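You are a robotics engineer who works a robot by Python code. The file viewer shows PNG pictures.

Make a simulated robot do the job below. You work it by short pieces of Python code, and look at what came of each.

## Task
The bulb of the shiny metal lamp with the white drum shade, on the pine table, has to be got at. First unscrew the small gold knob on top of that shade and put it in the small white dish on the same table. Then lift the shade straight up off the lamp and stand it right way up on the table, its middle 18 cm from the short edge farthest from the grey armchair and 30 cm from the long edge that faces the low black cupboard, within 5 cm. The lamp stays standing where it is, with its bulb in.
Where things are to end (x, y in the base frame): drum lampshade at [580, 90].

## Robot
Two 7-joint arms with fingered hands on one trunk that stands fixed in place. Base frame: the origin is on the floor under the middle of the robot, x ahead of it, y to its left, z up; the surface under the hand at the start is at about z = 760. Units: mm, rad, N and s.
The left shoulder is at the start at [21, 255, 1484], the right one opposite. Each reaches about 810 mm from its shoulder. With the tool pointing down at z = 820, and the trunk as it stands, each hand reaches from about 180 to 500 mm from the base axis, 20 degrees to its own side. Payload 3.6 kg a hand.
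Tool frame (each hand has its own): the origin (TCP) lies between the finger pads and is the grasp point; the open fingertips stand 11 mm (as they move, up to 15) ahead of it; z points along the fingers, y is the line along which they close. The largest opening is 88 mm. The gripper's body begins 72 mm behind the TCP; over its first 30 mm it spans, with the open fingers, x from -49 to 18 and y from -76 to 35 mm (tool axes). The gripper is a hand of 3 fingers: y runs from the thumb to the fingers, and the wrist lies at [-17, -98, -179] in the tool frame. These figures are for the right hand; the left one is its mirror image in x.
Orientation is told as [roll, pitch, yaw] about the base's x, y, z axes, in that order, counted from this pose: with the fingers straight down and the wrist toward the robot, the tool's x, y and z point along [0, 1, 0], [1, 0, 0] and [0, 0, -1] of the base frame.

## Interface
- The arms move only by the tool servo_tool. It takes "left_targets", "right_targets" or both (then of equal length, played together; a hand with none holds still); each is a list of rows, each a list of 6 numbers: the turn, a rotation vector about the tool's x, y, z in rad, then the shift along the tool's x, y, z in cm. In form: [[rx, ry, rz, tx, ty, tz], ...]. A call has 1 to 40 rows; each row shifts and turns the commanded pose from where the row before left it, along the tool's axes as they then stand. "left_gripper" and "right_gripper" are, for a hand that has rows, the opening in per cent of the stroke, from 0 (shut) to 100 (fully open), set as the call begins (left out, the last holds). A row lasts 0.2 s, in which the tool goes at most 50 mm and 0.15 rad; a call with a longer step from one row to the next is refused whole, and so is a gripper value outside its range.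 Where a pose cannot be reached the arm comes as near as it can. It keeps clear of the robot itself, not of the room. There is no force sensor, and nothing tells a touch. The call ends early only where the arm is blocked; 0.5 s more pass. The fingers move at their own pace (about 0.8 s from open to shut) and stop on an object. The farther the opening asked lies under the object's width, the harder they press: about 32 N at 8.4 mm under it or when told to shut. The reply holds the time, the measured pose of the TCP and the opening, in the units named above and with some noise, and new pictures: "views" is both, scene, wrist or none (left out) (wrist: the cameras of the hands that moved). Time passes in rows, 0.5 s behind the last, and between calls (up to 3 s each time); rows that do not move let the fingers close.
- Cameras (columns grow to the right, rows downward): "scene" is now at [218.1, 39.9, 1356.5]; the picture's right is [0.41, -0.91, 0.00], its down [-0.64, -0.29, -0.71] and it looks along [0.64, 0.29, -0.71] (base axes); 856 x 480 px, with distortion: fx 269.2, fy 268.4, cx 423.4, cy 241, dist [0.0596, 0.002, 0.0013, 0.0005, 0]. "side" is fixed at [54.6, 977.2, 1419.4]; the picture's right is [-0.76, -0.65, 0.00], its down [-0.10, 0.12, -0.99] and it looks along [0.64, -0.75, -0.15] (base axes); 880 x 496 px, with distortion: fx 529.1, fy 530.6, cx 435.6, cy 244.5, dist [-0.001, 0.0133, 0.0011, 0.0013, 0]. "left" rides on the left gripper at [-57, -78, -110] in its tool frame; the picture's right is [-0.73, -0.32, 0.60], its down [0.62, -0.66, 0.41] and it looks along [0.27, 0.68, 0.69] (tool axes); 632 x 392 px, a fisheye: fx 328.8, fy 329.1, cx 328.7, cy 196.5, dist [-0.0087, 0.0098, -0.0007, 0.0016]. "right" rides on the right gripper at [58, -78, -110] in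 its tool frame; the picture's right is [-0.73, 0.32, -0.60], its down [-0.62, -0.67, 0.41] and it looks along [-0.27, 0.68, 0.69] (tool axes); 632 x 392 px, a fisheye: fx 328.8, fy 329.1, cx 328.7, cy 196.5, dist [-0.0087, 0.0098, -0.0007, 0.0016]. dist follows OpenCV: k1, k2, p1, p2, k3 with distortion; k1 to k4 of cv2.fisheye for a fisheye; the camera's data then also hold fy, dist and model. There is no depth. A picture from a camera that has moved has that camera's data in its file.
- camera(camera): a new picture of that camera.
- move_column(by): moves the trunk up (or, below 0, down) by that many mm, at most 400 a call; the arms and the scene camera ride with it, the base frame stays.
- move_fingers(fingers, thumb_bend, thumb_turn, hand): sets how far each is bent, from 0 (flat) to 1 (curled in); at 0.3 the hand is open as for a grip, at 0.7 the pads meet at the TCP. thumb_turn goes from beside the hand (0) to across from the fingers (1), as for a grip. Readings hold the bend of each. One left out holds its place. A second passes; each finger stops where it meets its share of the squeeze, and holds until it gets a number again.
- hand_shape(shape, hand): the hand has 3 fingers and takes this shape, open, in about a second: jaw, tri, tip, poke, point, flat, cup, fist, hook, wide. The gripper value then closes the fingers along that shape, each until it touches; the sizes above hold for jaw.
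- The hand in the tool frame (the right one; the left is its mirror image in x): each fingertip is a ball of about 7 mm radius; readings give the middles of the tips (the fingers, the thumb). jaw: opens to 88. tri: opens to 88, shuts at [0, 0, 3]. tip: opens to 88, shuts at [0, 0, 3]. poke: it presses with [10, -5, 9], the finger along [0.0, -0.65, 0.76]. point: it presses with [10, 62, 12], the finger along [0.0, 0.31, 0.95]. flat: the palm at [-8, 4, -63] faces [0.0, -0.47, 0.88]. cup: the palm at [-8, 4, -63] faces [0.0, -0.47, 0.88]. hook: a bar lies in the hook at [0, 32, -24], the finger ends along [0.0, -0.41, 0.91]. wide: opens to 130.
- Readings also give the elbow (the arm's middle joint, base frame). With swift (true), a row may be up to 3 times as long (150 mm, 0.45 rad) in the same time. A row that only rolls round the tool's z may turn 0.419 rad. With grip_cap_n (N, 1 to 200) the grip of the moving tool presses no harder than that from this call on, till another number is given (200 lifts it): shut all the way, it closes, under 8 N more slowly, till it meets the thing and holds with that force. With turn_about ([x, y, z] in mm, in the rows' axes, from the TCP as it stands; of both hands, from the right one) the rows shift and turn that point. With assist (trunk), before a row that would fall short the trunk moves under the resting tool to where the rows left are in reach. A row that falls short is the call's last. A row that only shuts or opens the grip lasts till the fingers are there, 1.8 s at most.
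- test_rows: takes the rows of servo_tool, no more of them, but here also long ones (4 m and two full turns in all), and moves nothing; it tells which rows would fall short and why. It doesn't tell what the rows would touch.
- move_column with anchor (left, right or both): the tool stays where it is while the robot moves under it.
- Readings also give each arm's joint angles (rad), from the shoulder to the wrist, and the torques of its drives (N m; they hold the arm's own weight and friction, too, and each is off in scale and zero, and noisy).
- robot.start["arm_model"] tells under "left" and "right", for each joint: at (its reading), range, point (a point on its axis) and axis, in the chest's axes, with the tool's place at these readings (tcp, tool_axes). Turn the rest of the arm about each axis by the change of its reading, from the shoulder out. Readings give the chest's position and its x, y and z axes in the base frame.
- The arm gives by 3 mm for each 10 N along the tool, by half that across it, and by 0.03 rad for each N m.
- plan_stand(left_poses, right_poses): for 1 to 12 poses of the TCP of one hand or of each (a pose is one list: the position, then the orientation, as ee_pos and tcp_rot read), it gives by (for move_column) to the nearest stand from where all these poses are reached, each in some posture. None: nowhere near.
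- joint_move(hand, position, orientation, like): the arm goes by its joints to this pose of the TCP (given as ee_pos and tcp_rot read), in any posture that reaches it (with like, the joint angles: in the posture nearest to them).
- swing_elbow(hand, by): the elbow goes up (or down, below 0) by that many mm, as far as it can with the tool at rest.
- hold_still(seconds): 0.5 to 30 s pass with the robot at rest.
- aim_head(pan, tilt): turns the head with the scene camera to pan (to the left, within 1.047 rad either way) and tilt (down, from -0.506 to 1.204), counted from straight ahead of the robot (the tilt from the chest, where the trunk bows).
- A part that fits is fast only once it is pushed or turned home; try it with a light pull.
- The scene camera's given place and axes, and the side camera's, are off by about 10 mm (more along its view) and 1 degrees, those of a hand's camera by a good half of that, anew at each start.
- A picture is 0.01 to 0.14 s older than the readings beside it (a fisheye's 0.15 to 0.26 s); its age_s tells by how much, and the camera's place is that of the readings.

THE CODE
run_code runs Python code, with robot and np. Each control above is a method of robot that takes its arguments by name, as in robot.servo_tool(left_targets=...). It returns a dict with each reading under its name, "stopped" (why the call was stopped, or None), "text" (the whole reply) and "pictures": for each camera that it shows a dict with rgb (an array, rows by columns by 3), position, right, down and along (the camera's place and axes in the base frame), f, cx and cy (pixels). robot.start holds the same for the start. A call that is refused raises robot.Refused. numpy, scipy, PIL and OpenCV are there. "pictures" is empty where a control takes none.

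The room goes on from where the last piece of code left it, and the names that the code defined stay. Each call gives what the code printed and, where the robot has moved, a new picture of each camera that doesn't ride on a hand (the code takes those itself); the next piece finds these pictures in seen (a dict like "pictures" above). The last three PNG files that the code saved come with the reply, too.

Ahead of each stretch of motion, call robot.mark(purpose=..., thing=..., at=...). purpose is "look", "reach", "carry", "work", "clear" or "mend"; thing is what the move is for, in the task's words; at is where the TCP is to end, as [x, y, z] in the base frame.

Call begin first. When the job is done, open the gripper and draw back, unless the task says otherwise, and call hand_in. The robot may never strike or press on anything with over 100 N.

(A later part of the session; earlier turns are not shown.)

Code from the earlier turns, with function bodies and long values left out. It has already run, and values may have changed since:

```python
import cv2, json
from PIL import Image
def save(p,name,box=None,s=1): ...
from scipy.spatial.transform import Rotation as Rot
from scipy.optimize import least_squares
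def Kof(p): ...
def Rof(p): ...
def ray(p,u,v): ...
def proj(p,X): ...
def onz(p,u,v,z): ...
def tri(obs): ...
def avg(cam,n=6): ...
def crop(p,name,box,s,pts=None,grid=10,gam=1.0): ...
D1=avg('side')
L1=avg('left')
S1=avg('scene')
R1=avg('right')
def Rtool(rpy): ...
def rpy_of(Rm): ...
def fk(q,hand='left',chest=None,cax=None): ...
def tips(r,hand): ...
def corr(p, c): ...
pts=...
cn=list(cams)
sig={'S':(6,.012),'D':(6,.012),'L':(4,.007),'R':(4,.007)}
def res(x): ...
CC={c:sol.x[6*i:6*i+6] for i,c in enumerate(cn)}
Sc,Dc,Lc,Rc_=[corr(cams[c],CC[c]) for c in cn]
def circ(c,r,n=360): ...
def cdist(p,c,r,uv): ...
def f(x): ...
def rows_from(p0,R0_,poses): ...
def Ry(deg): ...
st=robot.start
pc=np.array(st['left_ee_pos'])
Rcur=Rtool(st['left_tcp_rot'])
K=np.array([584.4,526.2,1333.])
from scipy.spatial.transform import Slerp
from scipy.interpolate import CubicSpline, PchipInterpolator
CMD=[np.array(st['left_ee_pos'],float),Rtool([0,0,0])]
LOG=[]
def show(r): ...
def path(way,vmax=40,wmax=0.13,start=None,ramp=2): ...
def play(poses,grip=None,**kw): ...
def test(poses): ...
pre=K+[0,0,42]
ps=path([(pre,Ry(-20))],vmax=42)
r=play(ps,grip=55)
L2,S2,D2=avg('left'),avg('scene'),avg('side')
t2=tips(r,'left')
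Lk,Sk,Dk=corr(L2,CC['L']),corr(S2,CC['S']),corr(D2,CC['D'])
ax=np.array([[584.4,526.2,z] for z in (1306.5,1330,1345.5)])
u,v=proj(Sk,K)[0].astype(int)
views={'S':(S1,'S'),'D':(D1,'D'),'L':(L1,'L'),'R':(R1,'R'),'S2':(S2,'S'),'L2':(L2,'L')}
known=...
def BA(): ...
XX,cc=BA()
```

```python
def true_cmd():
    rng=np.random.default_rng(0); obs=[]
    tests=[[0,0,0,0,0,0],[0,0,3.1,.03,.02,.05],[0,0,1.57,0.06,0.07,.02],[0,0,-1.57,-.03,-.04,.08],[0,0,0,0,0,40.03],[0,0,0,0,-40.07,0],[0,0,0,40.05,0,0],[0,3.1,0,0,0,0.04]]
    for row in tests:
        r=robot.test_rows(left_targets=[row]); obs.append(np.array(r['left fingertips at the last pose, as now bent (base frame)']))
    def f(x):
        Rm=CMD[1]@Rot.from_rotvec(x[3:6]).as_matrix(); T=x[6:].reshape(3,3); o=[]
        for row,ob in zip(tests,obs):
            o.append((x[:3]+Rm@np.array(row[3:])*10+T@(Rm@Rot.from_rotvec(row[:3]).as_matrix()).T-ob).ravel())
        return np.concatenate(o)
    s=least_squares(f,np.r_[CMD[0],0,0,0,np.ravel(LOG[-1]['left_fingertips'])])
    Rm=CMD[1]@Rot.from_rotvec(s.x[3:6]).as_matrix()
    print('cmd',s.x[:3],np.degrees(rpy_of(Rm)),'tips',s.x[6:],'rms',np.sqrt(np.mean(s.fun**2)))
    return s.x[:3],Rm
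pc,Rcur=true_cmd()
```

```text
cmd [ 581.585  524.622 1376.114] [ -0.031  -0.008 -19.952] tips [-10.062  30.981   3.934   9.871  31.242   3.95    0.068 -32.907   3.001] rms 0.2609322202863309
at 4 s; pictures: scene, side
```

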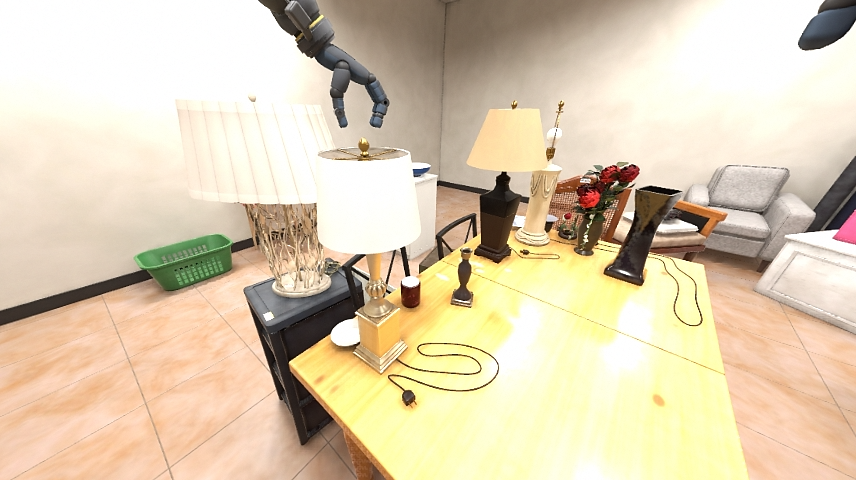

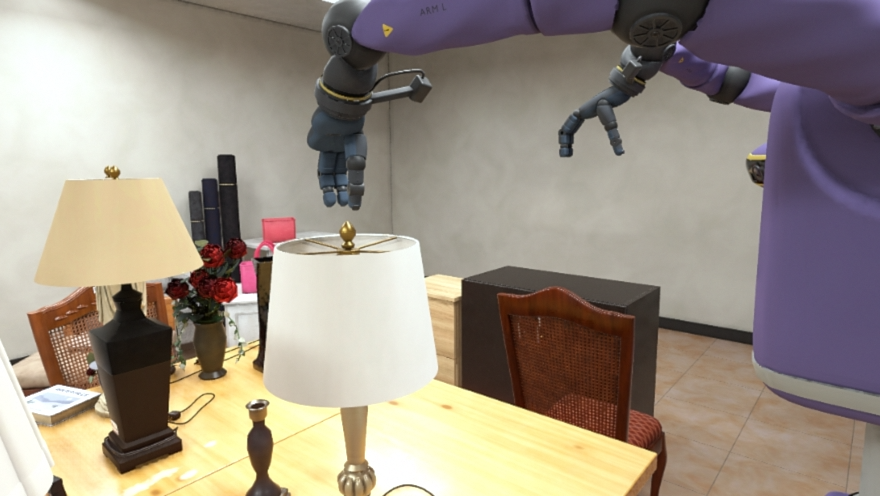

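```python
CMD[0],CMD[1]=pc,Rcur
OFF=np.array([1.2,2.2,-1.8])   # reading minus commanded
KC=np.array([581.8,522.1,1335.0])
robot.mark(purpose='reach',thing='small gold knob',at=list(map(float,KC+OFF)))
r=play(path([(KC,Ry(-20))],vmax=14,ramp=1),grip=45)
L3o,S3o,D3o=avg('left',4),avg('scene',4),avg('side',4)
def sheet(name,Ls,Ss,Ds):
    ims=[]
    for p,box,s in [(Ls,(290,180,470,360),3),(Ss,(333,112,393,172),9),(Ds,(302,180,392,270),6)]:
        crop(p,'_t.jpg',box,s,grid=10 if s>4 else 20,gam=.85); ims.append(Image.open('_t.jpg').copy())
    W=Image.new('RGB',(1620,540))
    for i,im in enumerate(ims): W.paste(im,(540*i,0))
    W.save(name)
sheet('a.png',L3o,S3o,D3o)
t3=tips(r,'left'); print(t3, proj(corr(L3o,CC['L']),XX['knob']))
```

```text
t 5.6 stopped None pos [581.6, 521.0, 1334.6] rot [  0.   -0.1 -20.1] w 36.4 tips [[-9.5, 27.2, 3.9], [10.0, 26.5, 4.1], [-0.3, -27.2, 3.2]]
  q [-1.134, 2.206, 0.789, 0.899, 2.442, -0.869, -0.703] tau [15.5, 4.51, 5.18, -2.95, 0.1, 0.39, 0.01] elbow [211.5, 494.8, 1551.7] chest [5.7, 2.5, 1483.4]
[[ 603.882  502.724 1330.754]
 [ 609.93   521.276 1330.553]
 [ 555.961  530.068 1331.346]] [[311.006 265.372]]
at 6 s; pictures: scene, side, a.png
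```

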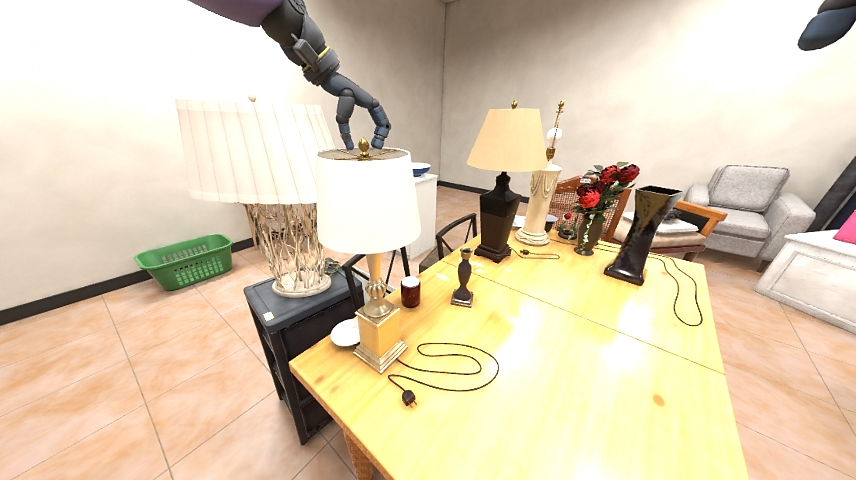

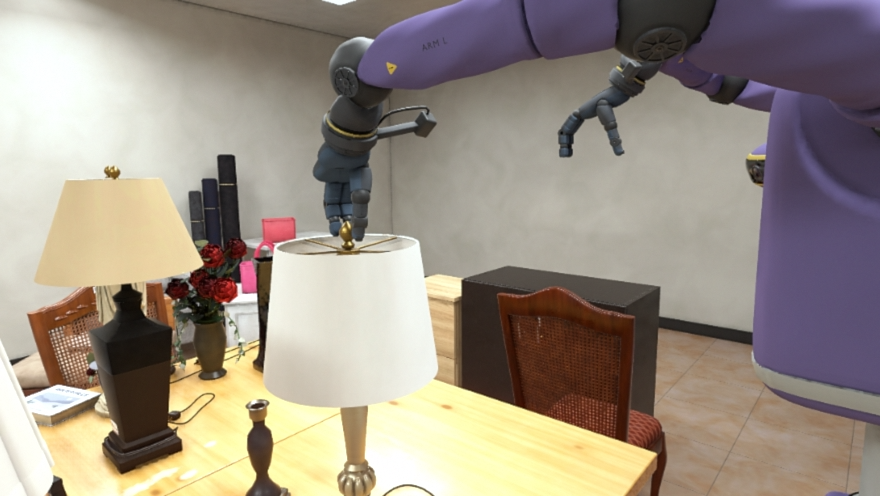

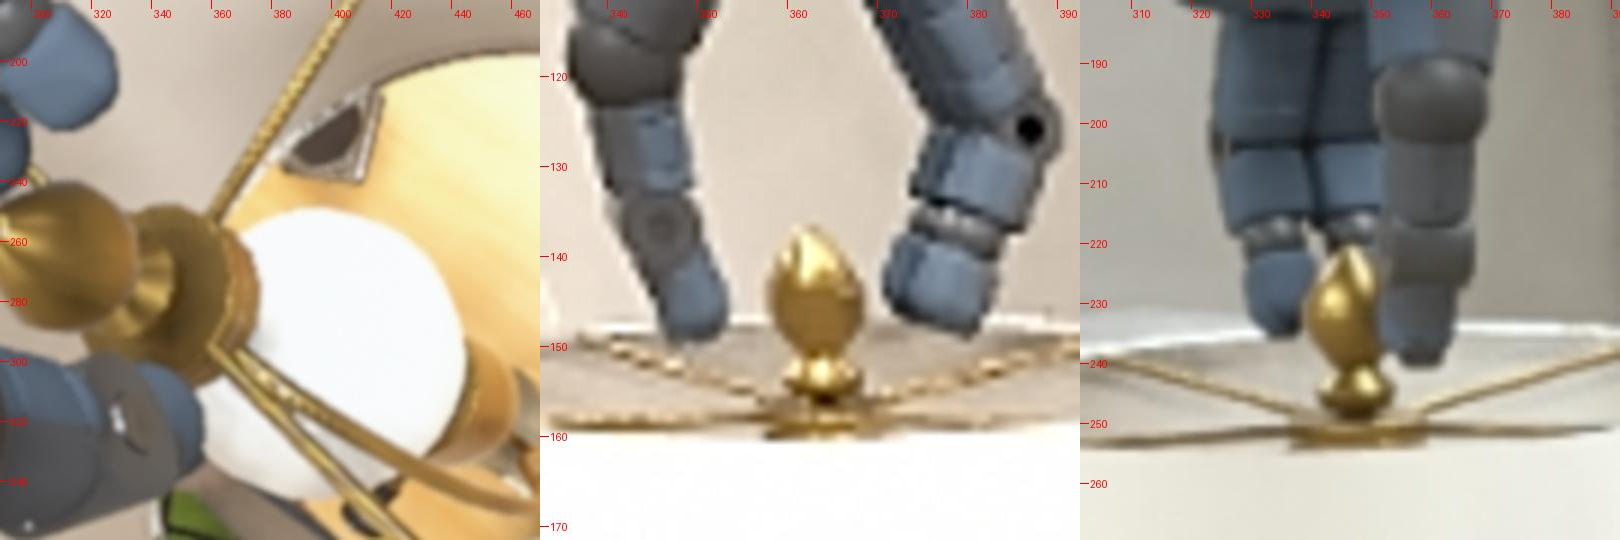

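```python
KC=np.array([582.9,523.5,1333.0])
robot.mark(purpose='reach',thing='small gold knob',at=list(map(float,KC)))
r=play([(KC,Ry(-20))]*3,grip=0,grip_cap_n=25)
def sheet(name,Ls,Ss,Ds):
    ims=[]
    for p,box,s in [(Ls,(250,170,430,350),3),(Ss,(333,112,393,172),9),(Ds,(302,180,392,270),6)]:
        crop(p,'_t.jpg',box,s,grid=10 if s>4 else 20,gam=.85); ims.append(Image.open('_t.jpg').copy())
    W=Image.new('RGB',(1620,540))
    for i,im in enumerate(ims): W.paste(im,(540*i,0))
    W.save(name)
def shift(a,b,box,mode=cv2.MOTION_TRANSLATION):
    g=lambda p:cv2.GaussianBlur(np.asarray(p['rgb'],np.float32).mean(2),(0,0),.8)
    A=g(a)[box[1]:box[3],box[0]:box[2]]; W=np.array([[1,0,box[0]],[0,1,box[1]]],np.float32)
    try:
        c,W=cv2.findTransformECC(A,g(b),W,mode,(3,200,1e-6),None,1)
    except cv2.error: return None
    return np.round([W[0,2]-box[0],W[1,2]-box[1],c],2)
def look(name='a.png'):
    Ln,Sn,Dn=avg('left',4),avg('scene',4),avg('side',4); sheet(name,Ln,Sn,Dn)
    print('side: shade L',shift(D2,Dn,(258,262,285,400)),'shade bottom',shift(D2,Dn,(300,385,445,420)),'ball',shift(D2,Dn,(333,455,380,494)),'spoke',shift(D2,Dn,(372,236,402,256)))
    print('scene: base',shift(S2,Sn,(352,305,410,375)),'shade',shift(S2,Sn,(395,170,428,250)),'fixed',shift(S2,Sn,(445,245,480,310)))
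    return Ln,Sn,Dn
V=[look()]
```

```text
t 6.7 stopped None pos [582.8, 523.8, 1332.9] rot [ -0.1  -0.1 -20. ] w 13.7 tips [[-10.0, 14.4, 3.6], [10.2, 14.4, 3.7], [-0.1, -17.5, 3.0]]
  q [-1.15, 2.211, 0.798, 0.876, 2.452, -0.876, -0.717] tau [14.72, 4.61, 5.23, -3.41, 0.13, 0.11, -0.04] elbow [214.9, 491.4, 1547.3] chest [6.0, 2.5, 1483.4]
side: shade L [0.   0.01 1.  ] shade bottom [-0.02  0.02  1.  ] ball [-0.  0.  1.] spoke [-0.14  0.04  0.93]
scene: base [-0.05 -0.01  1.  ] shade [-0.02 -0.02  1.  ] fixed [-0.   -0.03  1.  ]
at 7 s; pictures: scene, side, a.png
```

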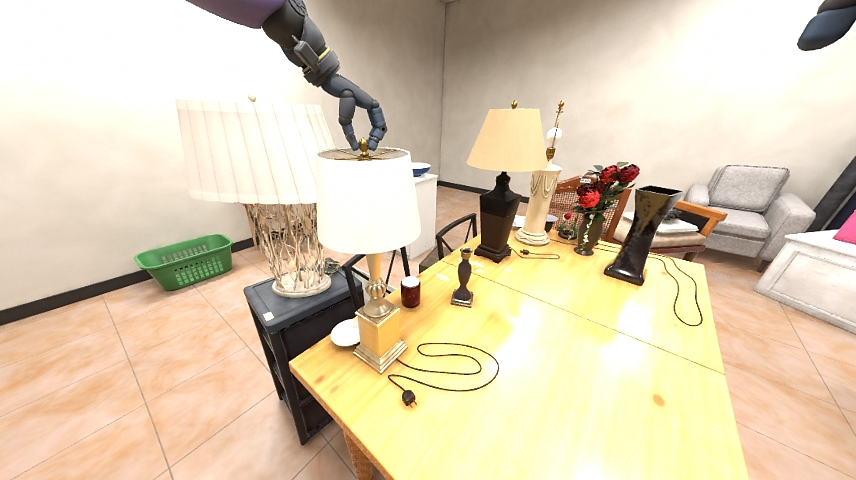

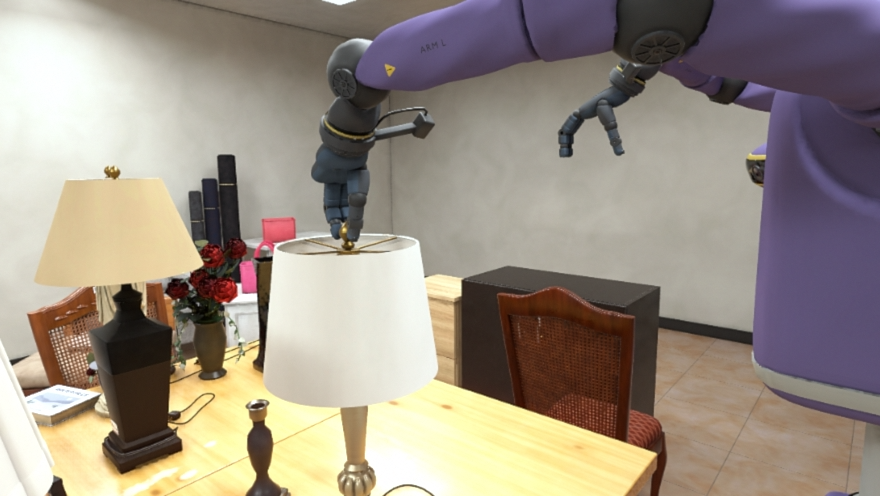

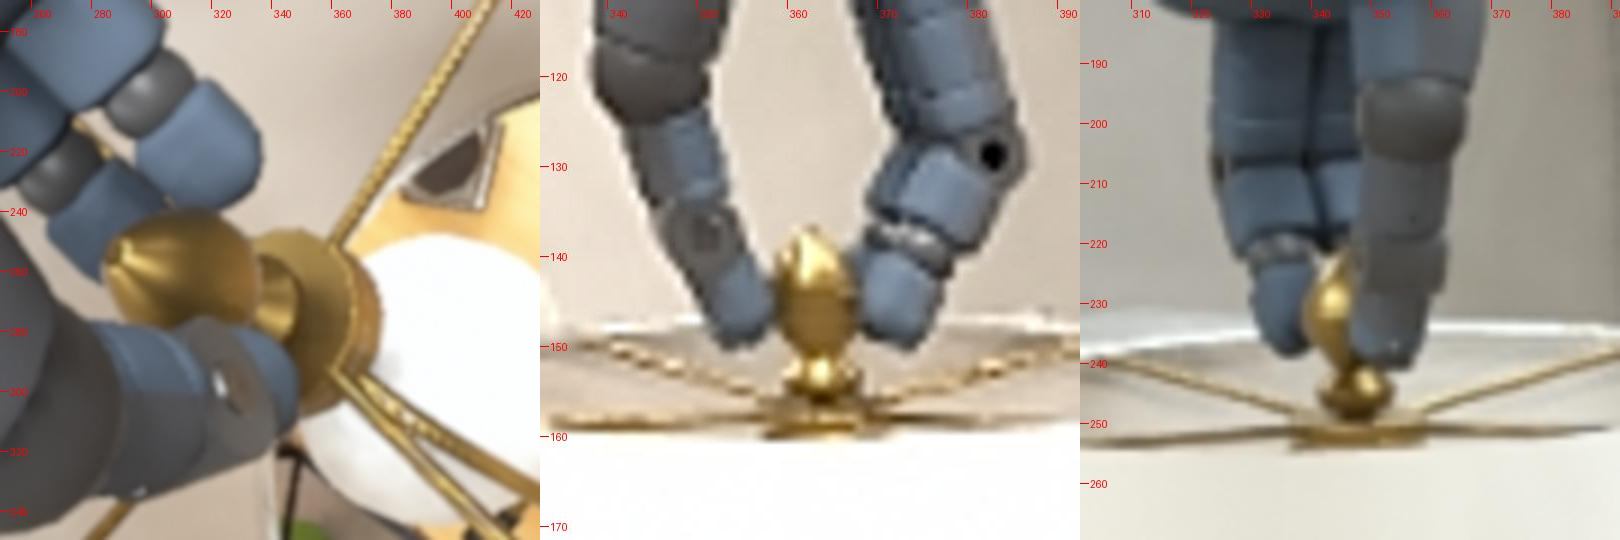

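```python
test([(KC,Ry(a)) for a in np.linspace(-12,82,12)])
robot.mark(purpose='work',thing='small gold knob',at=list(map(float,KC)))
r=play([(KC,Ry(a)) for a in (-17,-12,-6,0)])
V.append(look())
```

```text
every row is in reach
left fingertips at the last pose, as now bent (base frame): [[595.0, 536.0, 1329.0], [575.0, 539.0, 1329.0], [581.0, 505.0, 1330.0]]
t 8.6 stopped None pos [584.8, 523.7, 1332.8] rot [ 0.  -0.3 -0.1] w 11.4 tips [[-10.4, 12.2, 2.6], [9.9, 12.2, 3.1], [0.3, -16.0, 1.7]]
  q [-0.951, 2.232, 0.517, 1.119, 2.236, -0.634, -0.126] tau [16.5, 6.01, 6.14, -3.02, 0.1, 0.57, 0.09] elbow [204.2, 493.3, 1579.5] chest [6.0, 2.7, 1483.4]
side: shade L [0.55 0.31 1.  ] shade bottom [ 0.45 -0.28  1.  ] ball [ 0.37 -0.23  1.  ] spoke [ 0.74 -0.07  0.96]
scene: base [-0.05  0.02  1.  ] shade [ 0.14 -0.09  1.  ] fixed [ 0.07 -0.09  1.  ]
at 9 s; pictures: scene, side, a.png
```

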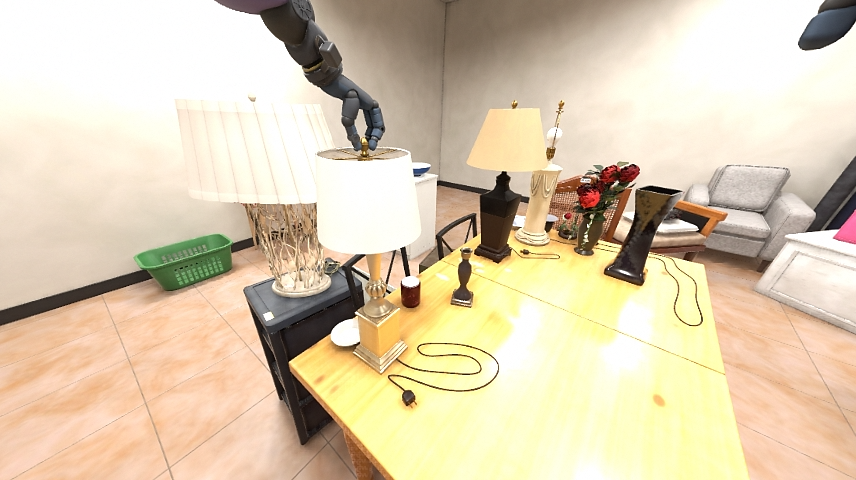

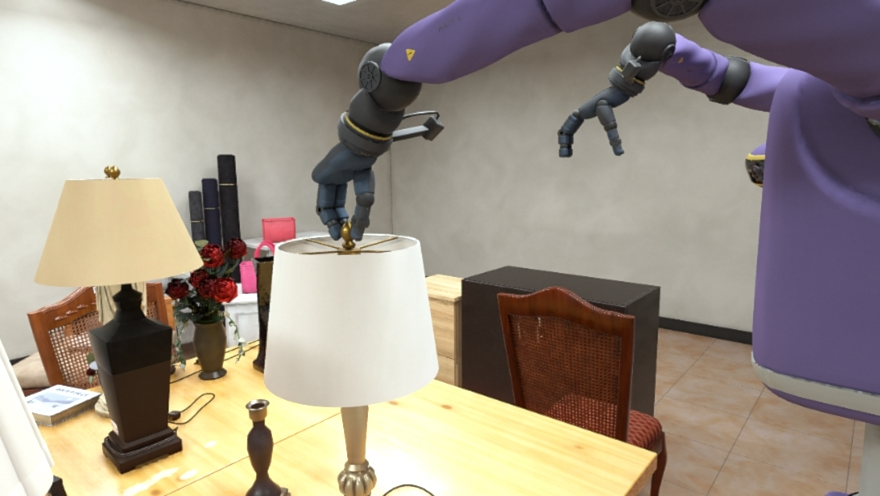

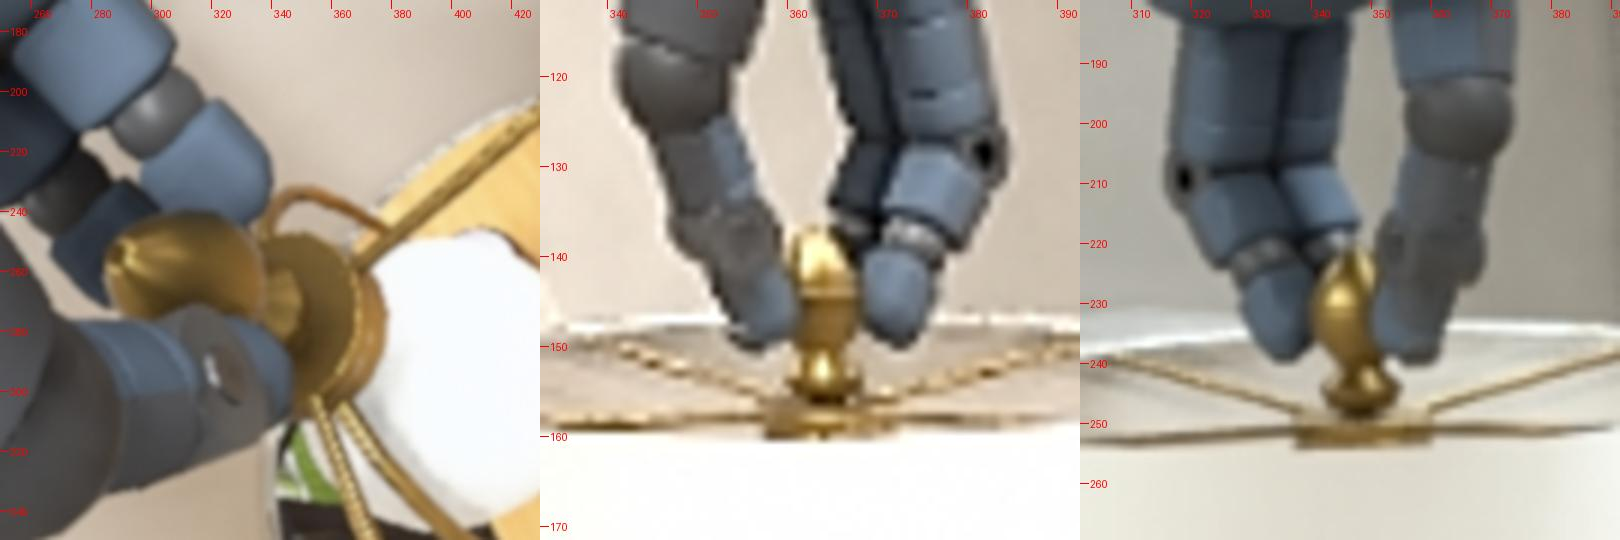

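```python
robot.mark(purpose='work',thing='small gold knob',at=list(map(float,KC+[0,0,1])))
r=play(path([(KC+[0,0,1],Ry(82))],wmax=0.15,ramp=1))
V.append(look())
crop(V[-1][0],'b.png',(150,60,560,392),3,grid=20)
```

```text
t 11.3 stopped None pos [585.1, 523.8, 1333.3] rot [ 0.1  0.1 82.2] w 11.0 tips [[-10.3, 12.5, 4.2], [9.9, 12.0, 4.3], [0.3, -16.0, 1.7]]
  q [-1.061, 2.567, 0.468, 0.993, 1.724, -1.23, 1.695] tau [19.86, 4.67, 3.71, -5.04, -0.39, -0.23, -0.06] elbow [268.7, 411.0, 1592.7] chest [6.4, 2.3, 1483.2]
side: shade L [0.83 0.51 0.99] shade bottom [0.7  0.02 0.92] ball [ 0.53 -0.24  1.  ] spoke [ 0.26 -0.26  0.91]
scene: base [-0.34 -0.1   0.99] shade [ 0.07 -0.1   1.  ] fixed [-0.05 -0.21  1.  ]
at 11 s; pictures: scene, side, a.png, b.png
```

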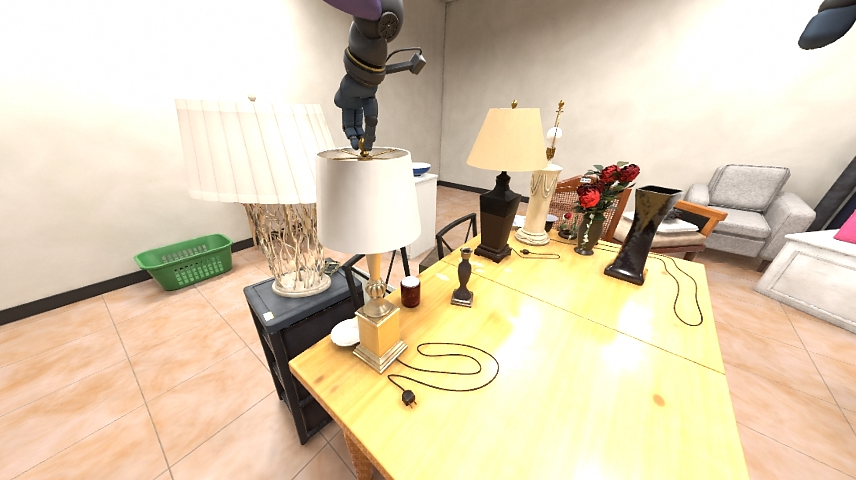

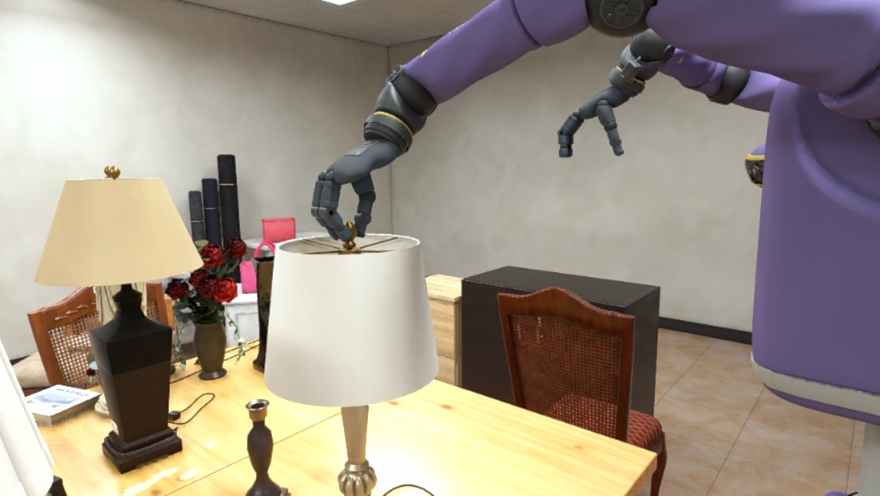

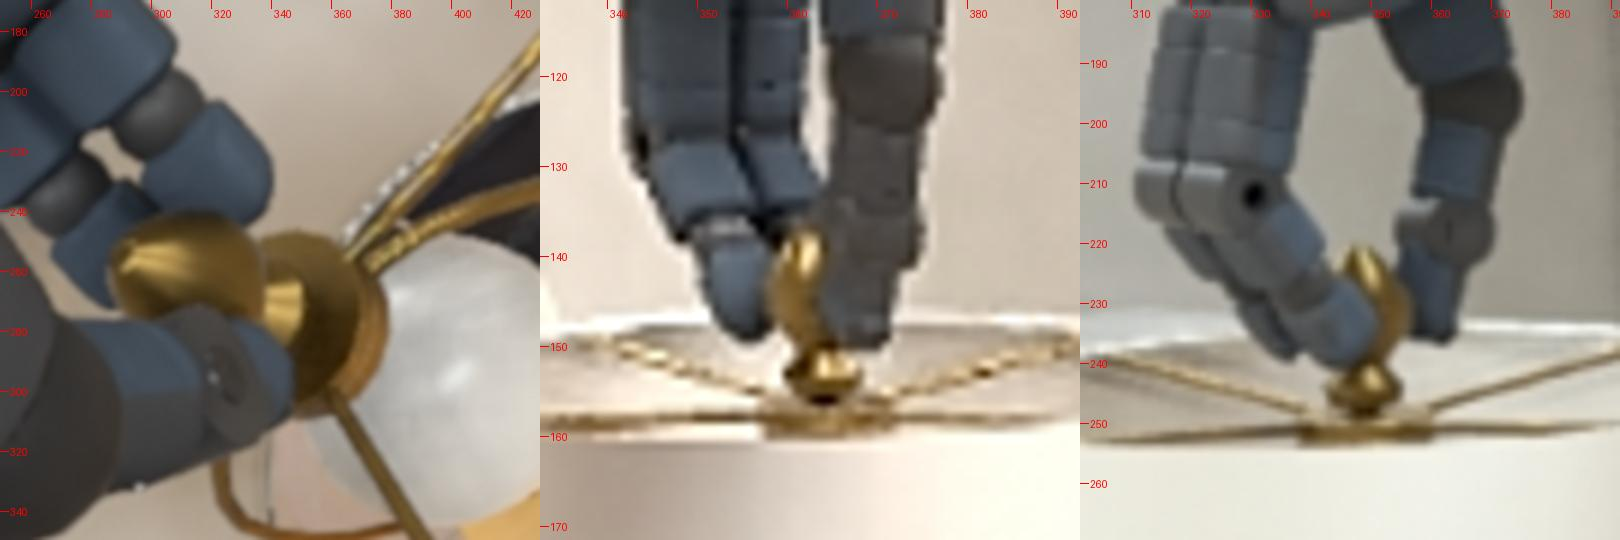

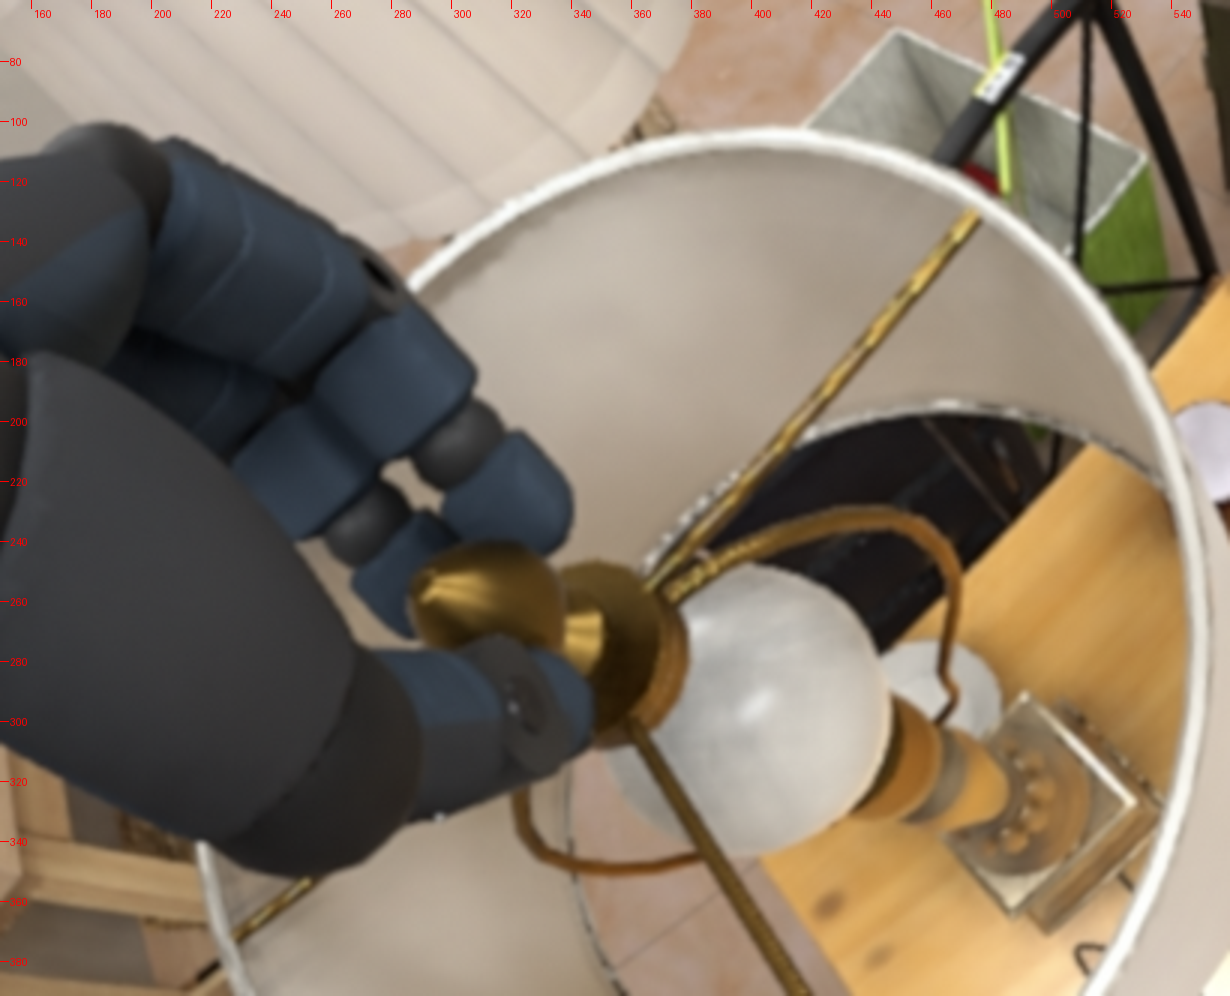

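```python
def back(z=0,to=-20,g=42):
    robot.mark(purpose='work',thing='small gold knob',at=list(map(float,KC+[0,0,z])))
    y0=np.degrees(rpy_of(CMD[1])[2]); p=KC+[0,0,z]
    ps=[(CMD[0].copy(),CMD[1])]+[(p,Ry(y0-7))]+[(p,Ry(a)) for a in np.linspace(y0-7,to+7,6)[1:]]+[(p,Ry(to))]
    return play(ps,grip=g)
r=back()
V.append(look())
def rise(Ln,Sn,Dn,ref=None):
    Lr,Sr,Dr=ref or (L3o,S3o,D3o)
    print('L knob',shift(Lr,Ln,(283,243,337,290)),'L hub',shift(Lr,Ln,(352,245,380,298)))
    print('S knob',shift(Sr,Sn,(357,134,369,149)),'S hub',shift(Sr,Sn,(350,156,378,163)))
    print('D knob base',shift(Dr,Dn,(338,240,352,249)),'D hub',shift(Dr,Dn,(330,250,366,258)))
rise(*V[-1])
```

```text
t 14.9 stopped None pos [584.3, 524.2, 1332.9] rot [ -0.1  -0.1 -19.9] w 38.4 tips [[-10.8, 25.5, 3.7], [9.2, 26.9, 2.9], [0.1, -26.1, 2.4]]
  q [-1.168, 2.206, 0.829, 0.876, 2.426, -0.88, -0.705] tau [15.7, 4.88, 5.24, -3.07, 0.2, 0.49, -0.04] elbow [217.8, 492.0, 1545.3] chest [5.9, 2.2, 1484.3]
side: shade L [0.   0.03 1.  ] shade bottom [0.02 0.17 1.  ] ball [0.08 0.17 1.  ] spoke [-0.23  0.03  0.94]
scene: base [-0.09  0.56  0.99] shade [-0.09  0.49  1.  ] fixed [-0.03  0.48  1.  ]
L knob [0.63 1.2  0.99] L hub [0.62 1.16 1.  ]
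S knob [-0.32  0.97  1.  ] S hub [-0.02  1.25  0.98]
D knob base [-0.08 -0.1   1.  ] D hub [0.01 0.08 1.  ]
at 15 s; pictures: scene, side, a.png
```

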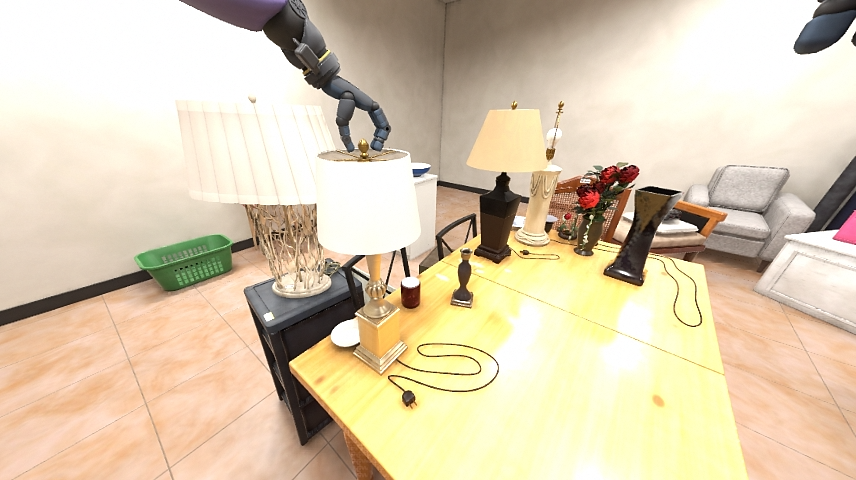

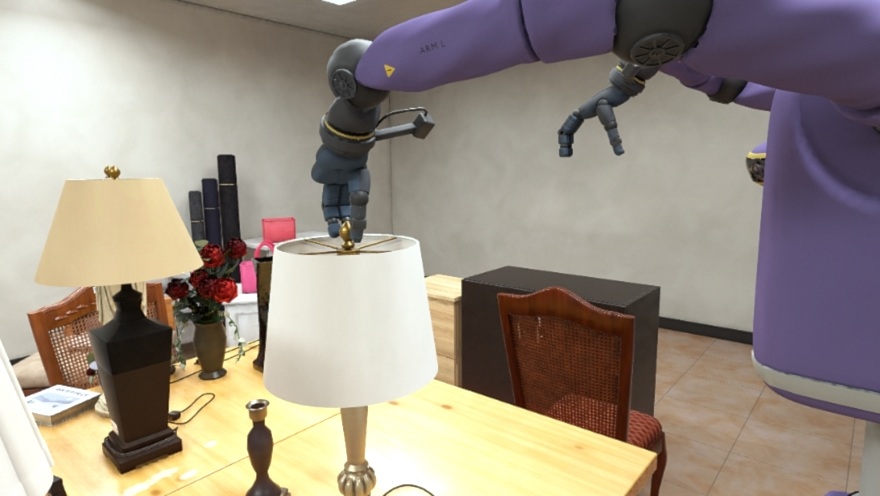

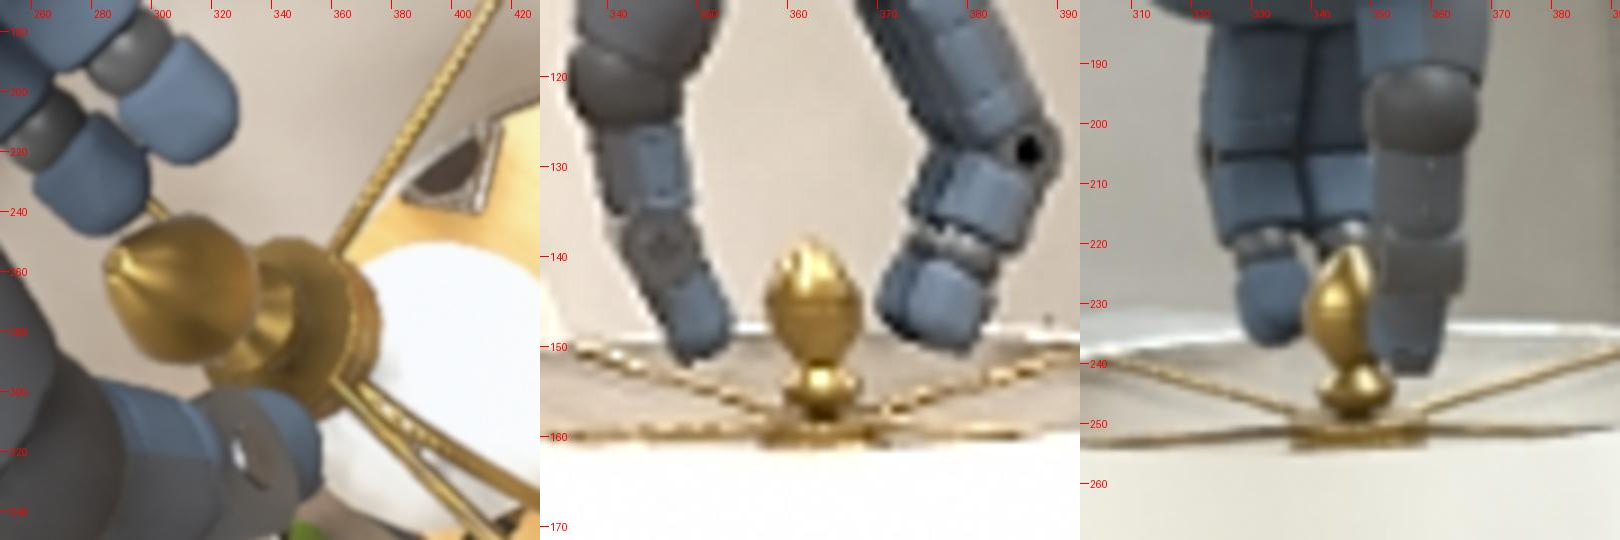

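```python
def stroke(z=0,pull=2.0,to=83):
    y0=np.degrees(rpy_of(CMD[1])[2]); p=KC+[0,0,z]
    robot.mark(purpose='work',thing='small gold knob',at=list(map(float,p+[0,0,pull])))
    ps=path([(p,Ry(to))],wmax=0.149,ramp=1); n=len(ps)
    ps=[(a+[0,0,pull*np.clip((i+1-n+6)/5,0,1)],b) for i,(a,b) in enumerate(ps)]
    return play([(CMD[0].copy(),CMD[1])]+ps,grip=0)
r=stroke()
V.append(look())
def rise2(Ln,Sn,Dn,ref=None):
    Lr,Sr,Dr=ref or V[2]
    print('L knob',shift(Lr,Ln,(284,238,338,272)),'L hub',shift(Lr,Ln,(352,245,382,298)))
    print('S knob base',shift(Sr,Sn,(358,151,370,156)),'S hub',shift(Sr,Sn,(350,156,378,163)))
    print('D knob base',shift(Dr,Dn,(340,241,357,249)),'D hub',shift(Dr,Dn,(330,250,366,258)))
rise2(*V[-1])
```

```text
t 19.2 stopped None pos [584.9, 524.1, 1333.2] rot [ 0.1  0.1 82.8] w 9.8 tips [[-9.4, 11.2, 2.6], [10.4, 10.8, 4.0], [-1.2, -15.8, 2.3]]
  q [-1.075, 2.555, 0.508, 0.983, 1.696, -1.257, 1.696] tau [19.63, 4.49, 3.81, -5.47, -0.4, -0.19, -0.05] elbow [269.6, 414.8, 1586.3] chest [6.7, 2.0, 1482.0]
side: shade L [0.82 0.54 0.99] shade bottom [0.72 0.19 0.91] ball [ 0.58 -0.19  1.  ] spoke [ 0.18 -0.24  0.91]
scene: base [-0.34 -0.21  0.98] shade [ 0.02 -0.17  1.  ] fixed [-0.02 -0.27  1.  ]
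L knob [-0.22  0.29  0.99] L hub [0.15 0.03 0.99]
S knob base [-0.08 -0.41  0.99] S hub [-0.3  -0.21  0.99]
D knob base [-0.1  -0.15  0.99] D hub [0.15 0.07 1.  ]
at 19 s; pictures: scene, side, a.png
```

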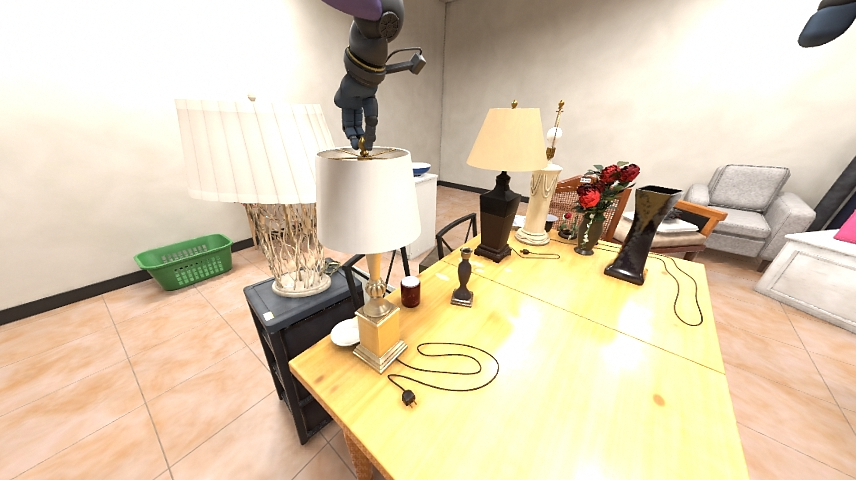

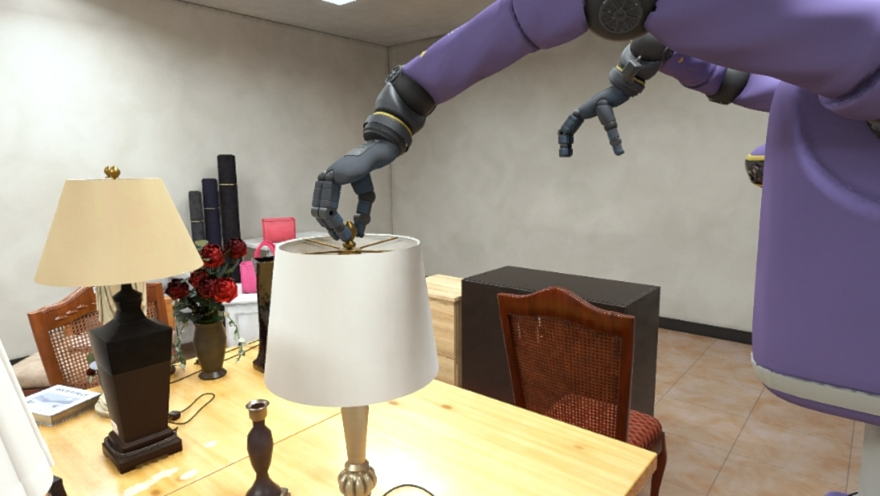

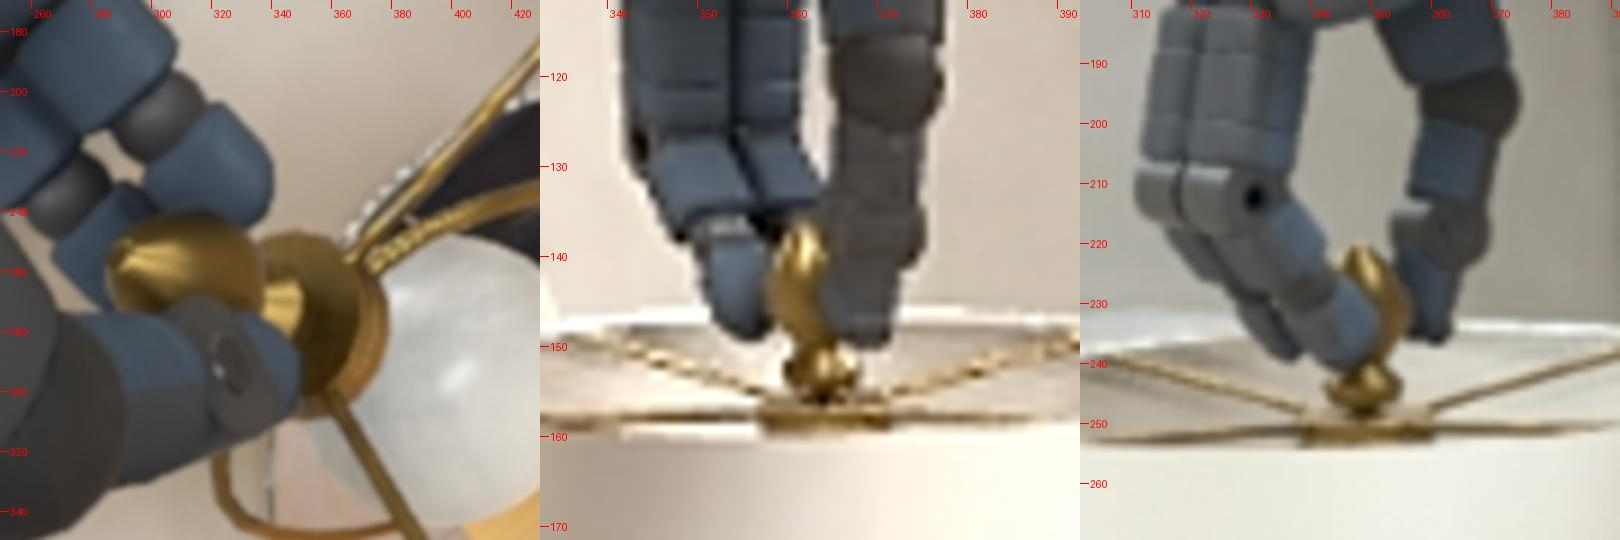

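```python
NS=2
def gap(a,b):
    k,h=shift(a[0],b[0],(284,238,338,272)),shift(a[0],b[0],(352,245,382,298))
    kd,hd=shift(a[2],b[2],(340,241,357,249)),shift(a[2],b[2],(330,250,366,258))
    sb=shift(S2,b[1],(352,305,410,375))
    if any(x is None for x in (k,h,kd,hd,sb)): return True
    print('gap change: hand cam',(h-k)[:2],'side',(hd-kd)[1])
    return np.hypot(*(h-k)[:2])>1.3 or abs((hd-kd)[1])>0.7 or min(k[2],h[2],kd[2])<0.93 or np.hypot(*sb[:2])>1.5
def more(n):
    global NS,r
    for i in range(n):
        z=0.8+0.28*NS
        back(z); r=stroke(z,pull=3.0); NS+=1
        V.append(look()); rise2(*V[-1]); print('stroke',NS)
        if gap(V[-2],V[-1]): print('STOP'); break
more(2)
```

```text
t 22.3 stopped None pos [583.2, 522.8, 1333.9] rot [  0.   -0.2 -20.2] w 37.9 tips [[-9.5, 25.7, 2.6], [9.5, 26.6, 2.9], [0.2, -27.1, 1.3]]
  q [-1.166, 2.208, 0.824, 0.876, 2.435, -0.876, -0.716] tau [15.81, 4.16, 5.11, -2.52, 0.08, 0.25, 0.03] elbow [217.0, 492.4, 1549.4] chest [6.3, 1.5, 1487.2]
t 26.6 stopped None pos [583.5, 524.4, 1334.6] rot [ 0.  -0.1 83.3] w 10.1 tips [[-9.7, 10.9, 2.8], [9.0, 10.7, 2.7], [-0.7, -15.7, 2.3]]
  q [-1.07, 2.557, 0.501, 0.986, 1.7, -1.26, 1.703] tau [21.36, 5.04, 4.07, -6.05, -0.55, -0.31, 0.03] elbow [270.3, 415.0, 1589.3] chest [7.4, 1.8, 1481.3]
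side: shade L [0.67 0.45 1.  ] shade bottom [0.64 0.5  0.91] ball [ 0.53 -0.01  1.  ] spoke [-0.17 -0.11  0.91]
scene: base [-0.41 -0.27  0.98] shade [-0.16 -0.31  1.  ] fixed [ 0.02 -0.4   1.  ]
L knob [0.77 1.15 0.99] L hub [1.65 1.51 0.98]
S knob base [-0.51 -0.85  0.97] S hub [-0.81 -0.45  0.98]
D knob base [-0.05 -0.42  0.99] D hub [-0.04  0.32  1.  ]
stroke 3
gap change: hand cam [0.48 0.57] side 0.52
t 29.8 stopped None pos [583.5, 524.3, 1335.5] rot [  0.    0.1 -20.2] w 37.7 tips [[-9.7, 26.6, 3.2], [11.0, 25.8, 3.0], [0.5, -26.6, 2.2]]
  q [-1.168, 2.203, 0.846, 0.876, 2.409, -0.89, -0.702] tau [16.0, 4.4, 5.76, -2.48, 0.14, 0.29, 0.04] elbow [214.8, 494.2, 1549.4] chest [5.8, 3.6, 1484.9]
t 34.1 stopped None pos [583.0, 522.9, 1333.7] rot [ 0.1  0.3 83. ] w 11.2 tips [[-9.4, 12.2, 3.0], [10.3, 12.0, 3.3], [-0.8, -16.3, 2.2]]
  q [-1.066, 2.555, 0.503, 0.984, 1.703, -1.264, 1.696] tau [23.23, 5.31, 4.85, -6.98, -0.78, -0.12, 0.02] elbow [269.3, 414.0, 1588.9] chest [7.6, 2.8, 1481.6]
side: shade L [0.64 0.47 1.  ] shade bottom [0.71 0.62 0.91] ball [0.59 0.07 1.  ] spoke [-0.21 -0.03  0.92]
scene: base [-0.44 -0.45  0.98] shade [-0.33 -0.5   1.  ] fixed [ 0.03 -0.55  1.  ]
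L knob [0.49 0.43 0.97] L hub [1.58 0.72 0.99]
S knob base [-0.96 -1.57  0.97] S hub [-1.1  -0.88  0.98]
D knob base [ 0.04 -0.62  0.98] D hub [-0.07  0.38  0.99]
stroke 4
gap change: hand cam [0.13 0.01] side 0.24000000000000002
at 34 s; pictures: scene, side, a.png
```

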